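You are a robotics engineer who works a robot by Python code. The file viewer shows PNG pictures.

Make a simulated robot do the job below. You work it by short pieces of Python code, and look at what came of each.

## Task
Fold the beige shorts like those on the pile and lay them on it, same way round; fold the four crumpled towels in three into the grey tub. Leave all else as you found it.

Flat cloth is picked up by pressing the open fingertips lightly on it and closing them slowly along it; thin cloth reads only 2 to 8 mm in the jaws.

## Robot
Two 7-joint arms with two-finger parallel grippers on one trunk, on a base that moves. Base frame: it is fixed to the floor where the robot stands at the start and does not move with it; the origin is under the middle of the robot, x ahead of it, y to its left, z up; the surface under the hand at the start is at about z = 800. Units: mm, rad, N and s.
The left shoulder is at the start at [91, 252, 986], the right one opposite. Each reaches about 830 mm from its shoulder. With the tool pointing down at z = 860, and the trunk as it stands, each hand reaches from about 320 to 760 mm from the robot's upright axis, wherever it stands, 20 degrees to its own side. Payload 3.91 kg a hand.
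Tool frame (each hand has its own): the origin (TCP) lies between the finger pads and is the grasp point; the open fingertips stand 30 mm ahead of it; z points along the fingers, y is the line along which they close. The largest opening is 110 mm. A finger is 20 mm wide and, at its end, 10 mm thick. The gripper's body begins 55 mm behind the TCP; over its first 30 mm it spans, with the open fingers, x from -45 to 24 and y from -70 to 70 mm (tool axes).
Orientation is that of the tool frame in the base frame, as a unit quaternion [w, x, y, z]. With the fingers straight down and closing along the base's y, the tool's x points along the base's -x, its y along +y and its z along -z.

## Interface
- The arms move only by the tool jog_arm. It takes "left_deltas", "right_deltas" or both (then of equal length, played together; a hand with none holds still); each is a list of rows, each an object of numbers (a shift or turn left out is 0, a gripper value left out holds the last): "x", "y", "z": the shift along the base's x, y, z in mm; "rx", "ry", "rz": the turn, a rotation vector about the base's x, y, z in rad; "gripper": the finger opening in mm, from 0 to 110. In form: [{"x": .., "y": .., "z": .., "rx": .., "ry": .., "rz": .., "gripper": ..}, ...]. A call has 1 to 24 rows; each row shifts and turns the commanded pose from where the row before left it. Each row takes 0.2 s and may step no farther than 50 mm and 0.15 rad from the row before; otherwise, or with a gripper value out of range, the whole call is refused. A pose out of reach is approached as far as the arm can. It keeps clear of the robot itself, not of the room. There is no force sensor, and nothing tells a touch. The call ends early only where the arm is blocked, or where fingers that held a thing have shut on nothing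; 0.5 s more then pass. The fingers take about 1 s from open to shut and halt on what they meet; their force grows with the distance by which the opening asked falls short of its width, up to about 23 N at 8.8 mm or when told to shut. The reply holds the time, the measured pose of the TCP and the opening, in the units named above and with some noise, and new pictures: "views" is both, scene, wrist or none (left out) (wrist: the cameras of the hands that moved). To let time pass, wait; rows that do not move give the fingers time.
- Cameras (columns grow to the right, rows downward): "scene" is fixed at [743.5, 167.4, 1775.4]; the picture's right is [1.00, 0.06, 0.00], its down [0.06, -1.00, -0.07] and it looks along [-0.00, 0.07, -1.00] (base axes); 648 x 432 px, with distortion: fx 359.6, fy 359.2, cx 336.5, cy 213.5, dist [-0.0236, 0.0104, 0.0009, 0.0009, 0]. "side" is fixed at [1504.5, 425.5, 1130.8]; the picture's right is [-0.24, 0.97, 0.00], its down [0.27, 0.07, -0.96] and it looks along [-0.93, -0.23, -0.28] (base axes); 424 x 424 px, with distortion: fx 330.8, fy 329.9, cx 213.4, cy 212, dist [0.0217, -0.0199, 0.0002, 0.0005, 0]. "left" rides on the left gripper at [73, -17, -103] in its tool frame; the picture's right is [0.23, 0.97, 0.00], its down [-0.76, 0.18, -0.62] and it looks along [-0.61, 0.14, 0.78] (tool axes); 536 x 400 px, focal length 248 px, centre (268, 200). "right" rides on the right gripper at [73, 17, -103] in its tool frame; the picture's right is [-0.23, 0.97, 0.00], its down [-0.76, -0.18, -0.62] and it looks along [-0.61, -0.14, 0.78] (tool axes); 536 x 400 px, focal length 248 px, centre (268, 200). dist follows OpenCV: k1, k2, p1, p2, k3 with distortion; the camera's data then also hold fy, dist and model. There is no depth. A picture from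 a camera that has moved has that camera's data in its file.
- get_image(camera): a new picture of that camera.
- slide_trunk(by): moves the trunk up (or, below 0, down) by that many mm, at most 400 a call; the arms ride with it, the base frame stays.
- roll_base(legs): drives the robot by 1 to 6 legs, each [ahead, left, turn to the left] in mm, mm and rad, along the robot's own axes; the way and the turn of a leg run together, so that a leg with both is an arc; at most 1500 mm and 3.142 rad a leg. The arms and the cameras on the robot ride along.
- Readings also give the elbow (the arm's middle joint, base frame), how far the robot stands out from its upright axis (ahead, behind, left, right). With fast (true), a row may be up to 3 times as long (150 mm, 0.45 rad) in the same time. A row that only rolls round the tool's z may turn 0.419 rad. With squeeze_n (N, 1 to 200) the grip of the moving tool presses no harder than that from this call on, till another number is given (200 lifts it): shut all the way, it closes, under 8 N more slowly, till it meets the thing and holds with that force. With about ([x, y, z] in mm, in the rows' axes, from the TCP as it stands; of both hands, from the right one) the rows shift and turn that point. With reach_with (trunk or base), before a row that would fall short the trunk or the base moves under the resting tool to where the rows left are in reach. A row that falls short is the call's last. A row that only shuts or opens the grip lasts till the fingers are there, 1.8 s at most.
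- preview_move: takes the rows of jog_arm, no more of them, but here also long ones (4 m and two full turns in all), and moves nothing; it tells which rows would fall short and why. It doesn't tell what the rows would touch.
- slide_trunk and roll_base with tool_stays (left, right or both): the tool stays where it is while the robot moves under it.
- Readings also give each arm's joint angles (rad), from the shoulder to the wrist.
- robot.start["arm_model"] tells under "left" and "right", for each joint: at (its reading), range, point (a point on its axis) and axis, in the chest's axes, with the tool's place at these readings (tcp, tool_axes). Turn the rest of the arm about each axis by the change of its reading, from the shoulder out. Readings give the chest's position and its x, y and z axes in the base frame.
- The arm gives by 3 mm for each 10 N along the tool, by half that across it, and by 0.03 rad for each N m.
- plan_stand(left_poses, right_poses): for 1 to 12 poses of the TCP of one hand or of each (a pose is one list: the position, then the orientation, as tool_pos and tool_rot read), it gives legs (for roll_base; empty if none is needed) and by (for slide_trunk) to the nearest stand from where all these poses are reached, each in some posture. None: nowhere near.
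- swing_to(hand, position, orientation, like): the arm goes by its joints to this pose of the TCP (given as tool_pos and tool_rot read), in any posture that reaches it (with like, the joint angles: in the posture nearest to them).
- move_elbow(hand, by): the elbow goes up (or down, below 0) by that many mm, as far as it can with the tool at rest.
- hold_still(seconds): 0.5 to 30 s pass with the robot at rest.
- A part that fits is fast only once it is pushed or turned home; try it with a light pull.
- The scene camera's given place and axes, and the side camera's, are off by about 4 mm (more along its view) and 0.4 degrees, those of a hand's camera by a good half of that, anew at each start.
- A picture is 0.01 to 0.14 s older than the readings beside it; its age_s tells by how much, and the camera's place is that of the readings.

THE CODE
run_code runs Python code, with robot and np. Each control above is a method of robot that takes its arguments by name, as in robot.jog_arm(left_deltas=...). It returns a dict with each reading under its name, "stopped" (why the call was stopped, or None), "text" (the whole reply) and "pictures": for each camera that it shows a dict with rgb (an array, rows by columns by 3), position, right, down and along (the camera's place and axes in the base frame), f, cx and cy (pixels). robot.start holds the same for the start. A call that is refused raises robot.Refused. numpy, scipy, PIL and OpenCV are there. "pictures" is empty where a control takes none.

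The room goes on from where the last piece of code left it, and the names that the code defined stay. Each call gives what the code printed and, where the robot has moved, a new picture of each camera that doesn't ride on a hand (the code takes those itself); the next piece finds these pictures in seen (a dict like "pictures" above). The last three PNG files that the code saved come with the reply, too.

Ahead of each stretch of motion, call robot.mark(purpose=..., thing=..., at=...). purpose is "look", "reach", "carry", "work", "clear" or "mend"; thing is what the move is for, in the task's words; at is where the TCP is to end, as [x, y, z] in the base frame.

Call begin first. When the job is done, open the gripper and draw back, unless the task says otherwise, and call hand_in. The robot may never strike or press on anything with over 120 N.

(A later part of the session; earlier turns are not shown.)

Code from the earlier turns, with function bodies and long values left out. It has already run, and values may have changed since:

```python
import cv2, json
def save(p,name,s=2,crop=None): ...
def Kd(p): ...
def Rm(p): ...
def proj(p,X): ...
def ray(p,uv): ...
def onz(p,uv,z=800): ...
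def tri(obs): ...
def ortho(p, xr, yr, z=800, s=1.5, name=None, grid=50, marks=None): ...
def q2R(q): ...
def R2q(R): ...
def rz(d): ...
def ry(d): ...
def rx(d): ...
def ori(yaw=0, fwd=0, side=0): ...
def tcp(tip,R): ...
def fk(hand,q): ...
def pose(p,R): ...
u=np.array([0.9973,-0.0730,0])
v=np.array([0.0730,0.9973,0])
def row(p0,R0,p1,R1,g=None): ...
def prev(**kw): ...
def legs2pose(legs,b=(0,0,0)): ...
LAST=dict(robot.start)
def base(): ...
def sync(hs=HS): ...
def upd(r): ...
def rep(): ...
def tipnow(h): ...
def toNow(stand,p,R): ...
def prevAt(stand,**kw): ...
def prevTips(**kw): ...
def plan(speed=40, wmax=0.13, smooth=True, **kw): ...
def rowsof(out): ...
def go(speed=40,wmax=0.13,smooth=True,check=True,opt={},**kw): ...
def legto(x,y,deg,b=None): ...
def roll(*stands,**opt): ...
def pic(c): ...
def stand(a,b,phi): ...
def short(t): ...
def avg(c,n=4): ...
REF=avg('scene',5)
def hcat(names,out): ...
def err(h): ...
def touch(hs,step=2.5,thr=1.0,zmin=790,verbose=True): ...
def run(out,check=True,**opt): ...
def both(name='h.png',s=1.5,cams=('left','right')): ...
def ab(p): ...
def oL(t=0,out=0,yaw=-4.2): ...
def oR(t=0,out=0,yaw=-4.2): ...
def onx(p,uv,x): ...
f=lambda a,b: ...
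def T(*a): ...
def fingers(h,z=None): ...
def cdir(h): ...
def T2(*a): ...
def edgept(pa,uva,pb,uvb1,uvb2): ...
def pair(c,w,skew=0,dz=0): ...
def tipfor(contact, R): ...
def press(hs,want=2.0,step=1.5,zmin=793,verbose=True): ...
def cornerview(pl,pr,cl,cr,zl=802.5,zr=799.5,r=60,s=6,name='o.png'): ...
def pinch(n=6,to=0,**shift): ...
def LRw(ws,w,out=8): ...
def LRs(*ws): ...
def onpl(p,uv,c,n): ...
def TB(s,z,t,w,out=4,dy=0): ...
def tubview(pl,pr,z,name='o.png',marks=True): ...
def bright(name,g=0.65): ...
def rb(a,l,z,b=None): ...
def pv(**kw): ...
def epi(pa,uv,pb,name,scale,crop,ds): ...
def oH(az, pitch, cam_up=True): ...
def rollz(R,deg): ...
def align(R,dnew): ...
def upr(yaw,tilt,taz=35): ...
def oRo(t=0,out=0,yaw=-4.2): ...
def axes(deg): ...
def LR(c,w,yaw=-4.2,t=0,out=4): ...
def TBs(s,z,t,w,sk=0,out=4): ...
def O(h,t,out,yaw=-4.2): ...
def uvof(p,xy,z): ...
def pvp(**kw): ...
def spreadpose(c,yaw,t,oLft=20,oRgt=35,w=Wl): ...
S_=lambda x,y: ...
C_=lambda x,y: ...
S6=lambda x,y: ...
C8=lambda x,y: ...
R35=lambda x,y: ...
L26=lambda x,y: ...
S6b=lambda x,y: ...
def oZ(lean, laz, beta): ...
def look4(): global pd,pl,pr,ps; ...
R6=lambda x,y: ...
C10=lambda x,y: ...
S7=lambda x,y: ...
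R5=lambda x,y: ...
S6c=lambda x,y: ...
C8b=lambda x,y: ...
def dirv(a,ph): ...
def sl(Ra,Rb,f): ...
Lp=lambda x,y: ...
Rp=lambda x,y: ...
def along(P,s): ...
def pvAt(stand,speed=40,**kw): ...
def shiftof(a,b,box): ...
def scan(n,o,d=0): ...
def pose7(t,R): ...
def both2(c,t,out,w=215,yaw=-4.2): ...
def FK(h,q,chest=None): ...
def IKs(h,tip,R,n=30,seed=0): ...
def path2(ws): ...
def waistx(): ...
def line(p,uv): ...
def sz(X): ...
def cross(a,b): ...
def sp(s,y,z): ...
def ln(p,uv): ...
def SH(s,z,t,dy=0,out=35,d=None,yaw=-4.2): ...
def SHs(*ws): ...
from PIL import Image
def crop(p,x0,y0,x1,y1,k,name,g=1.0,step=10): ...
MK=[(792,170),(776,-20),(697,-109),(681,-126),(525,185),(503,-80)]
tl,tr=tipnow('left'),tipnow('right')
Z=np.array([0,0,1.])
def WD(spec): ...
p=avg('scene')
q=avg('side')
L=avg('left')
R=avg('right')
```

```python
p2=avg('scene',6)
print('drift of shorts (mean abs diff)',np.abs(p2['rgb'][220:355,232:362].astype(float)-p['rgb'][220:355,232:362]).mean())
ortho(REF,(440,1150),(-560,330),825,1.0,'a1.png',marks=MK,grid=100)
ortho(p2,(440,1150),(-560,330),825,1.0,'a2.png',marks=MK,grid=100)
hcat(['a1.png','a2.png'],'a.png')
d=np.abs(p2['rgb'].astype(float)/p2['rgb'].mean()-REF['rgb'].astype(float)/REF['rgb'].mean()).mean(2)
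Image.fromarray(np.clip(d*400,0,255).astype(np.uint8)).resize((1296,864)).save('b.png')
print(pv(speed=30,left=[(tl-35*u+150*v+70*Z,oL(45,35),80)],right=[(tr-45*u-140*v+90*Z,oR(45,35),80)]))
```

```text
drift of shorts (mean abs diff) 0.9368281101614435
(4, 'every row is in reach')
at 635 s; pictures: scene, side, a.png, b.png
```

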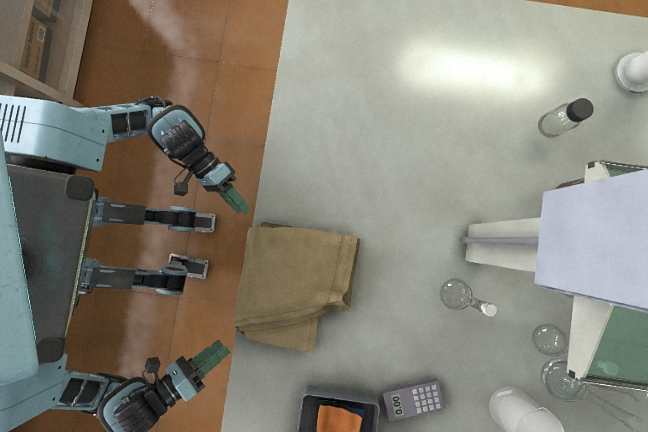

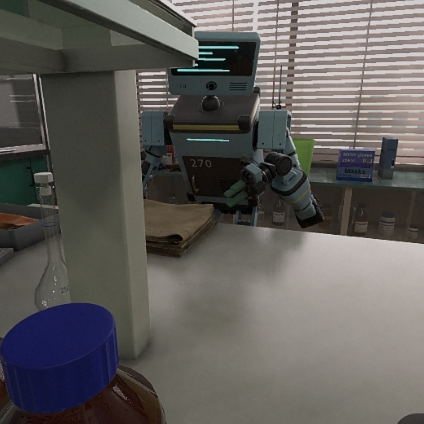

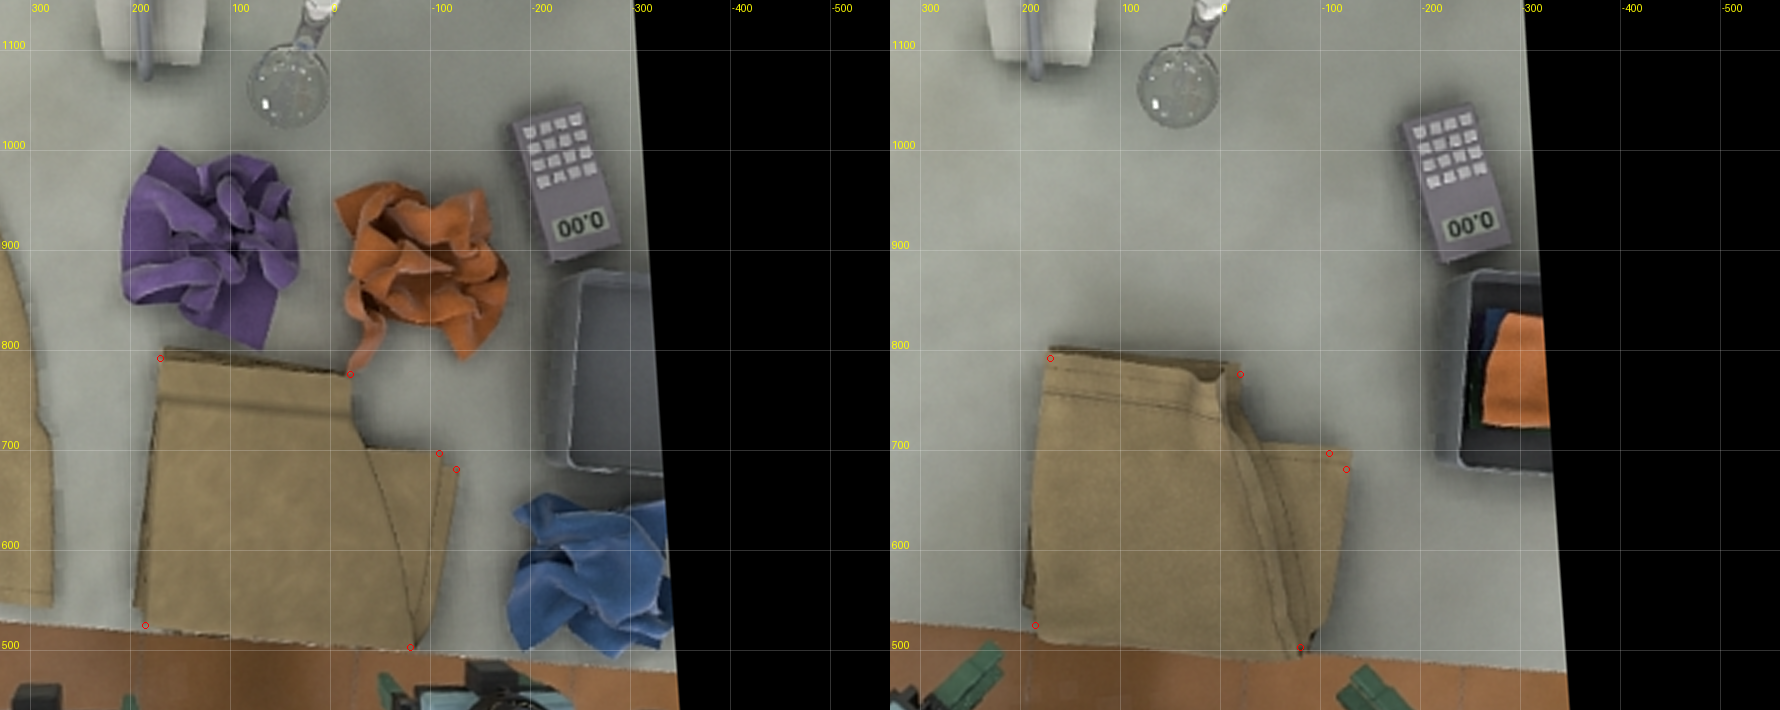

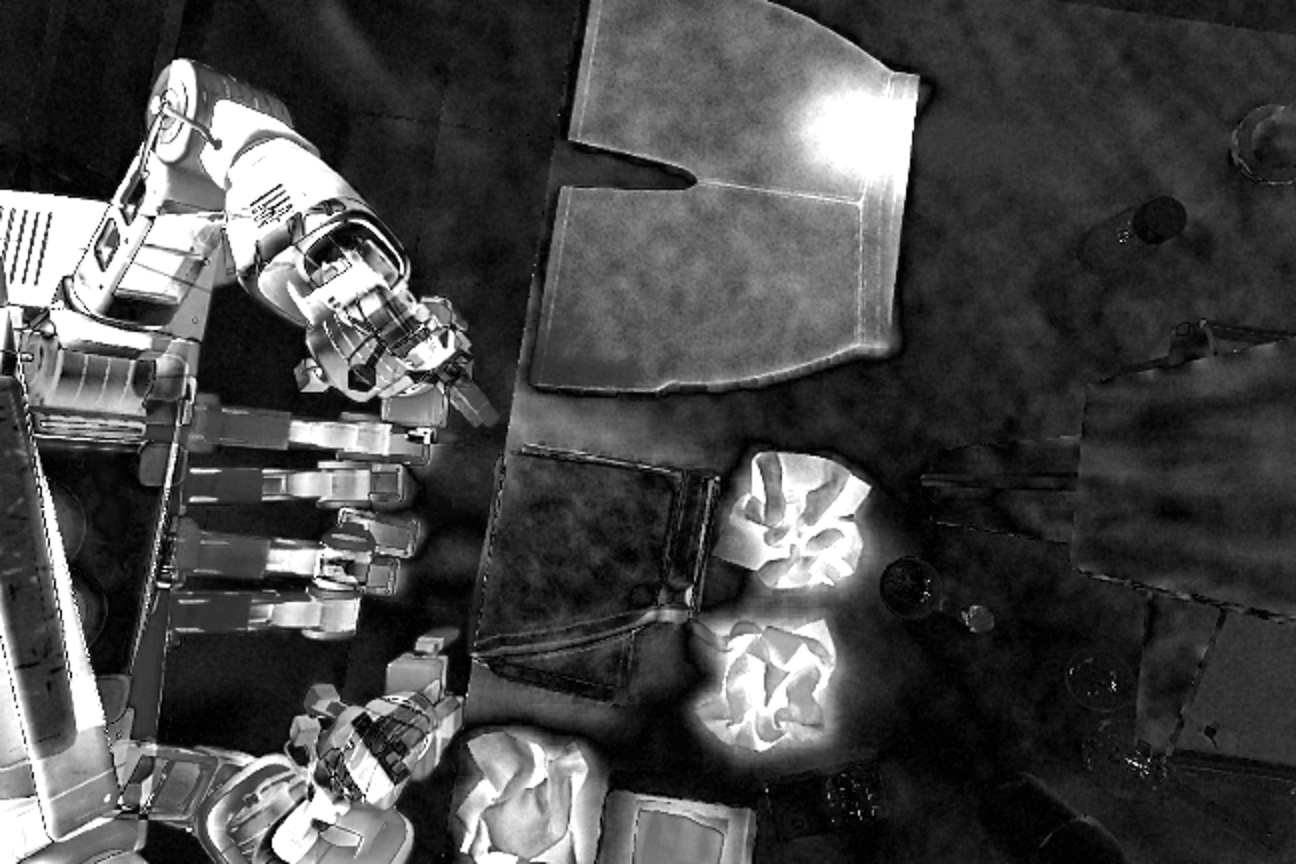

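```python
robot.mark(purpose='clear',thing='beige shorts',at=(tl-35*u+150*v+70*Z).round().tolist())
go(speed=24,left=[(tl-35*u+150*v+70*Z,oL(45,35),80)],right=[(tr-45*u-140*v+90*Z,oR(45,35),80)])
print({k:LAST[k] for k in LAST if 'elbow' in k or 'gap' in k})
import time;time.sleep(2)
p3=avg('scene',6);q=avg('side')
print('drift',np.abs(p3['rgb'][222:350,256:362].astype(float)-p2['rgb'][222:350,256:362]).mean(), cv2.phaseCorrelate(p3['rgb'][215:360,250:370].mean(2),p2['rgb'][215:360,250:370].mean(2)))
ortho(p3,(440,900),(-330,280),840,1.8,'a.png',marks=MK)
crop(q,0,160,235,290,5,'b.png',1.9,20)
```

```text
{'left_finger_gap': 80.0, 'left_elbow': [251.9, 540.2, 806.0], 'right_finger_gap': 80.0, 'right_elbow': [197.2, -365.0, 807.8]}
drift 1.89155856918239 ((0.00865336553221141, -0.0004853034968874681), 0.966395949203201)
at 637 s; pictures: scene, side, a.png, b.png
```

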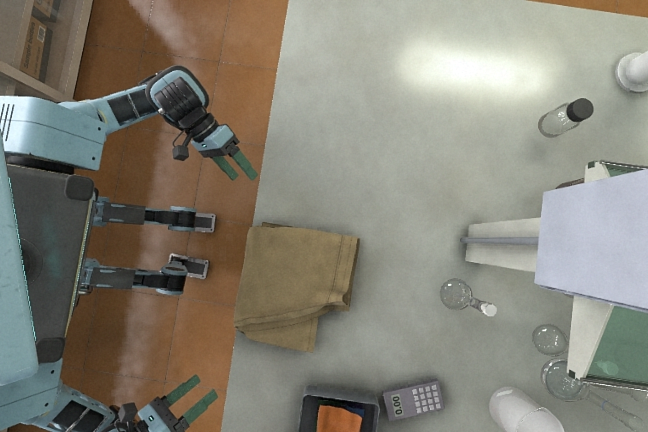

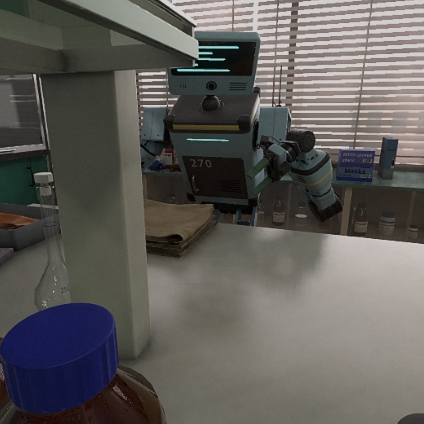

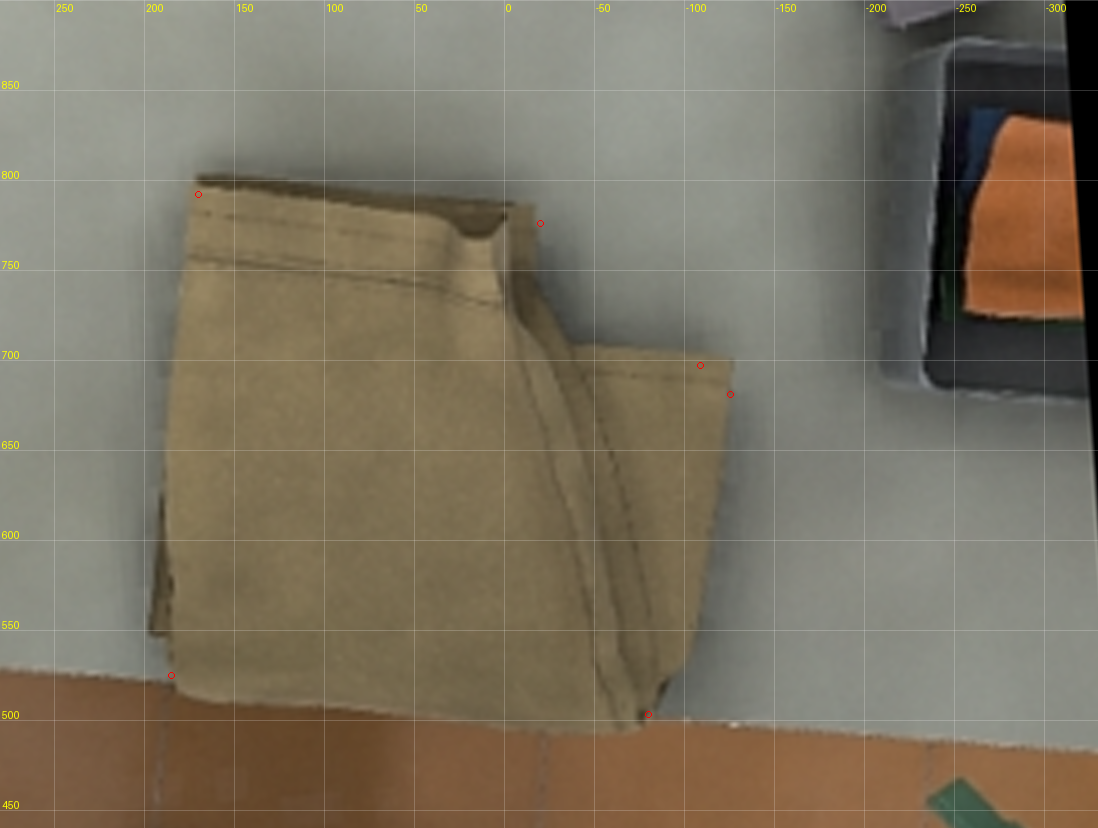

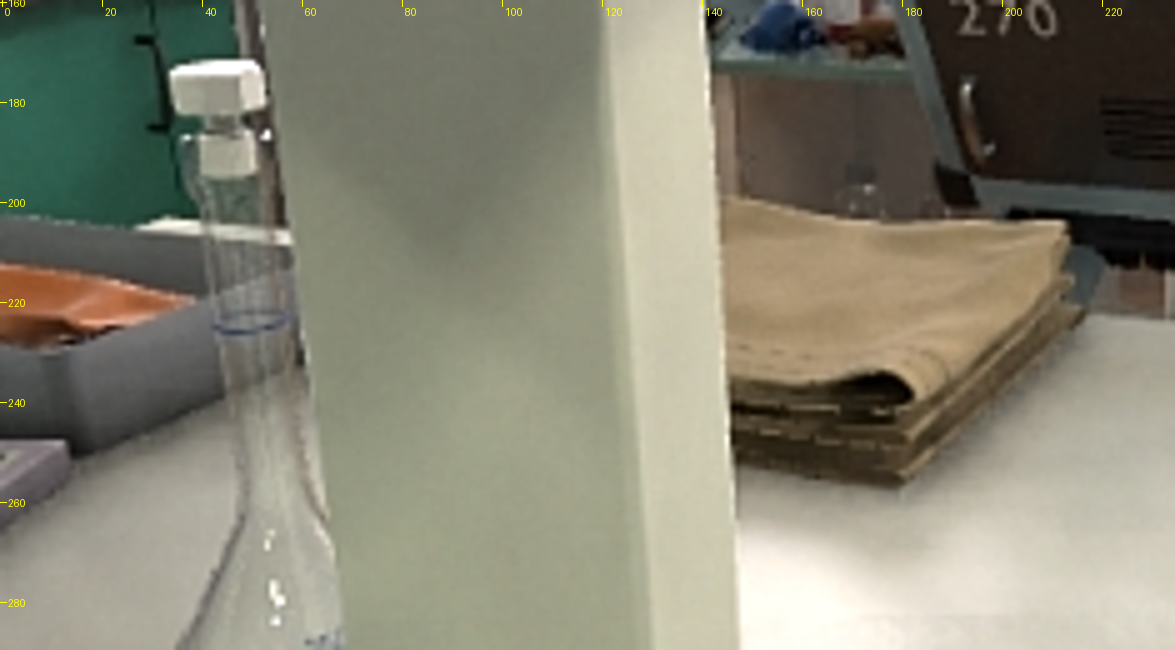

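Request:
hand_in()

```text
Handed in.
```

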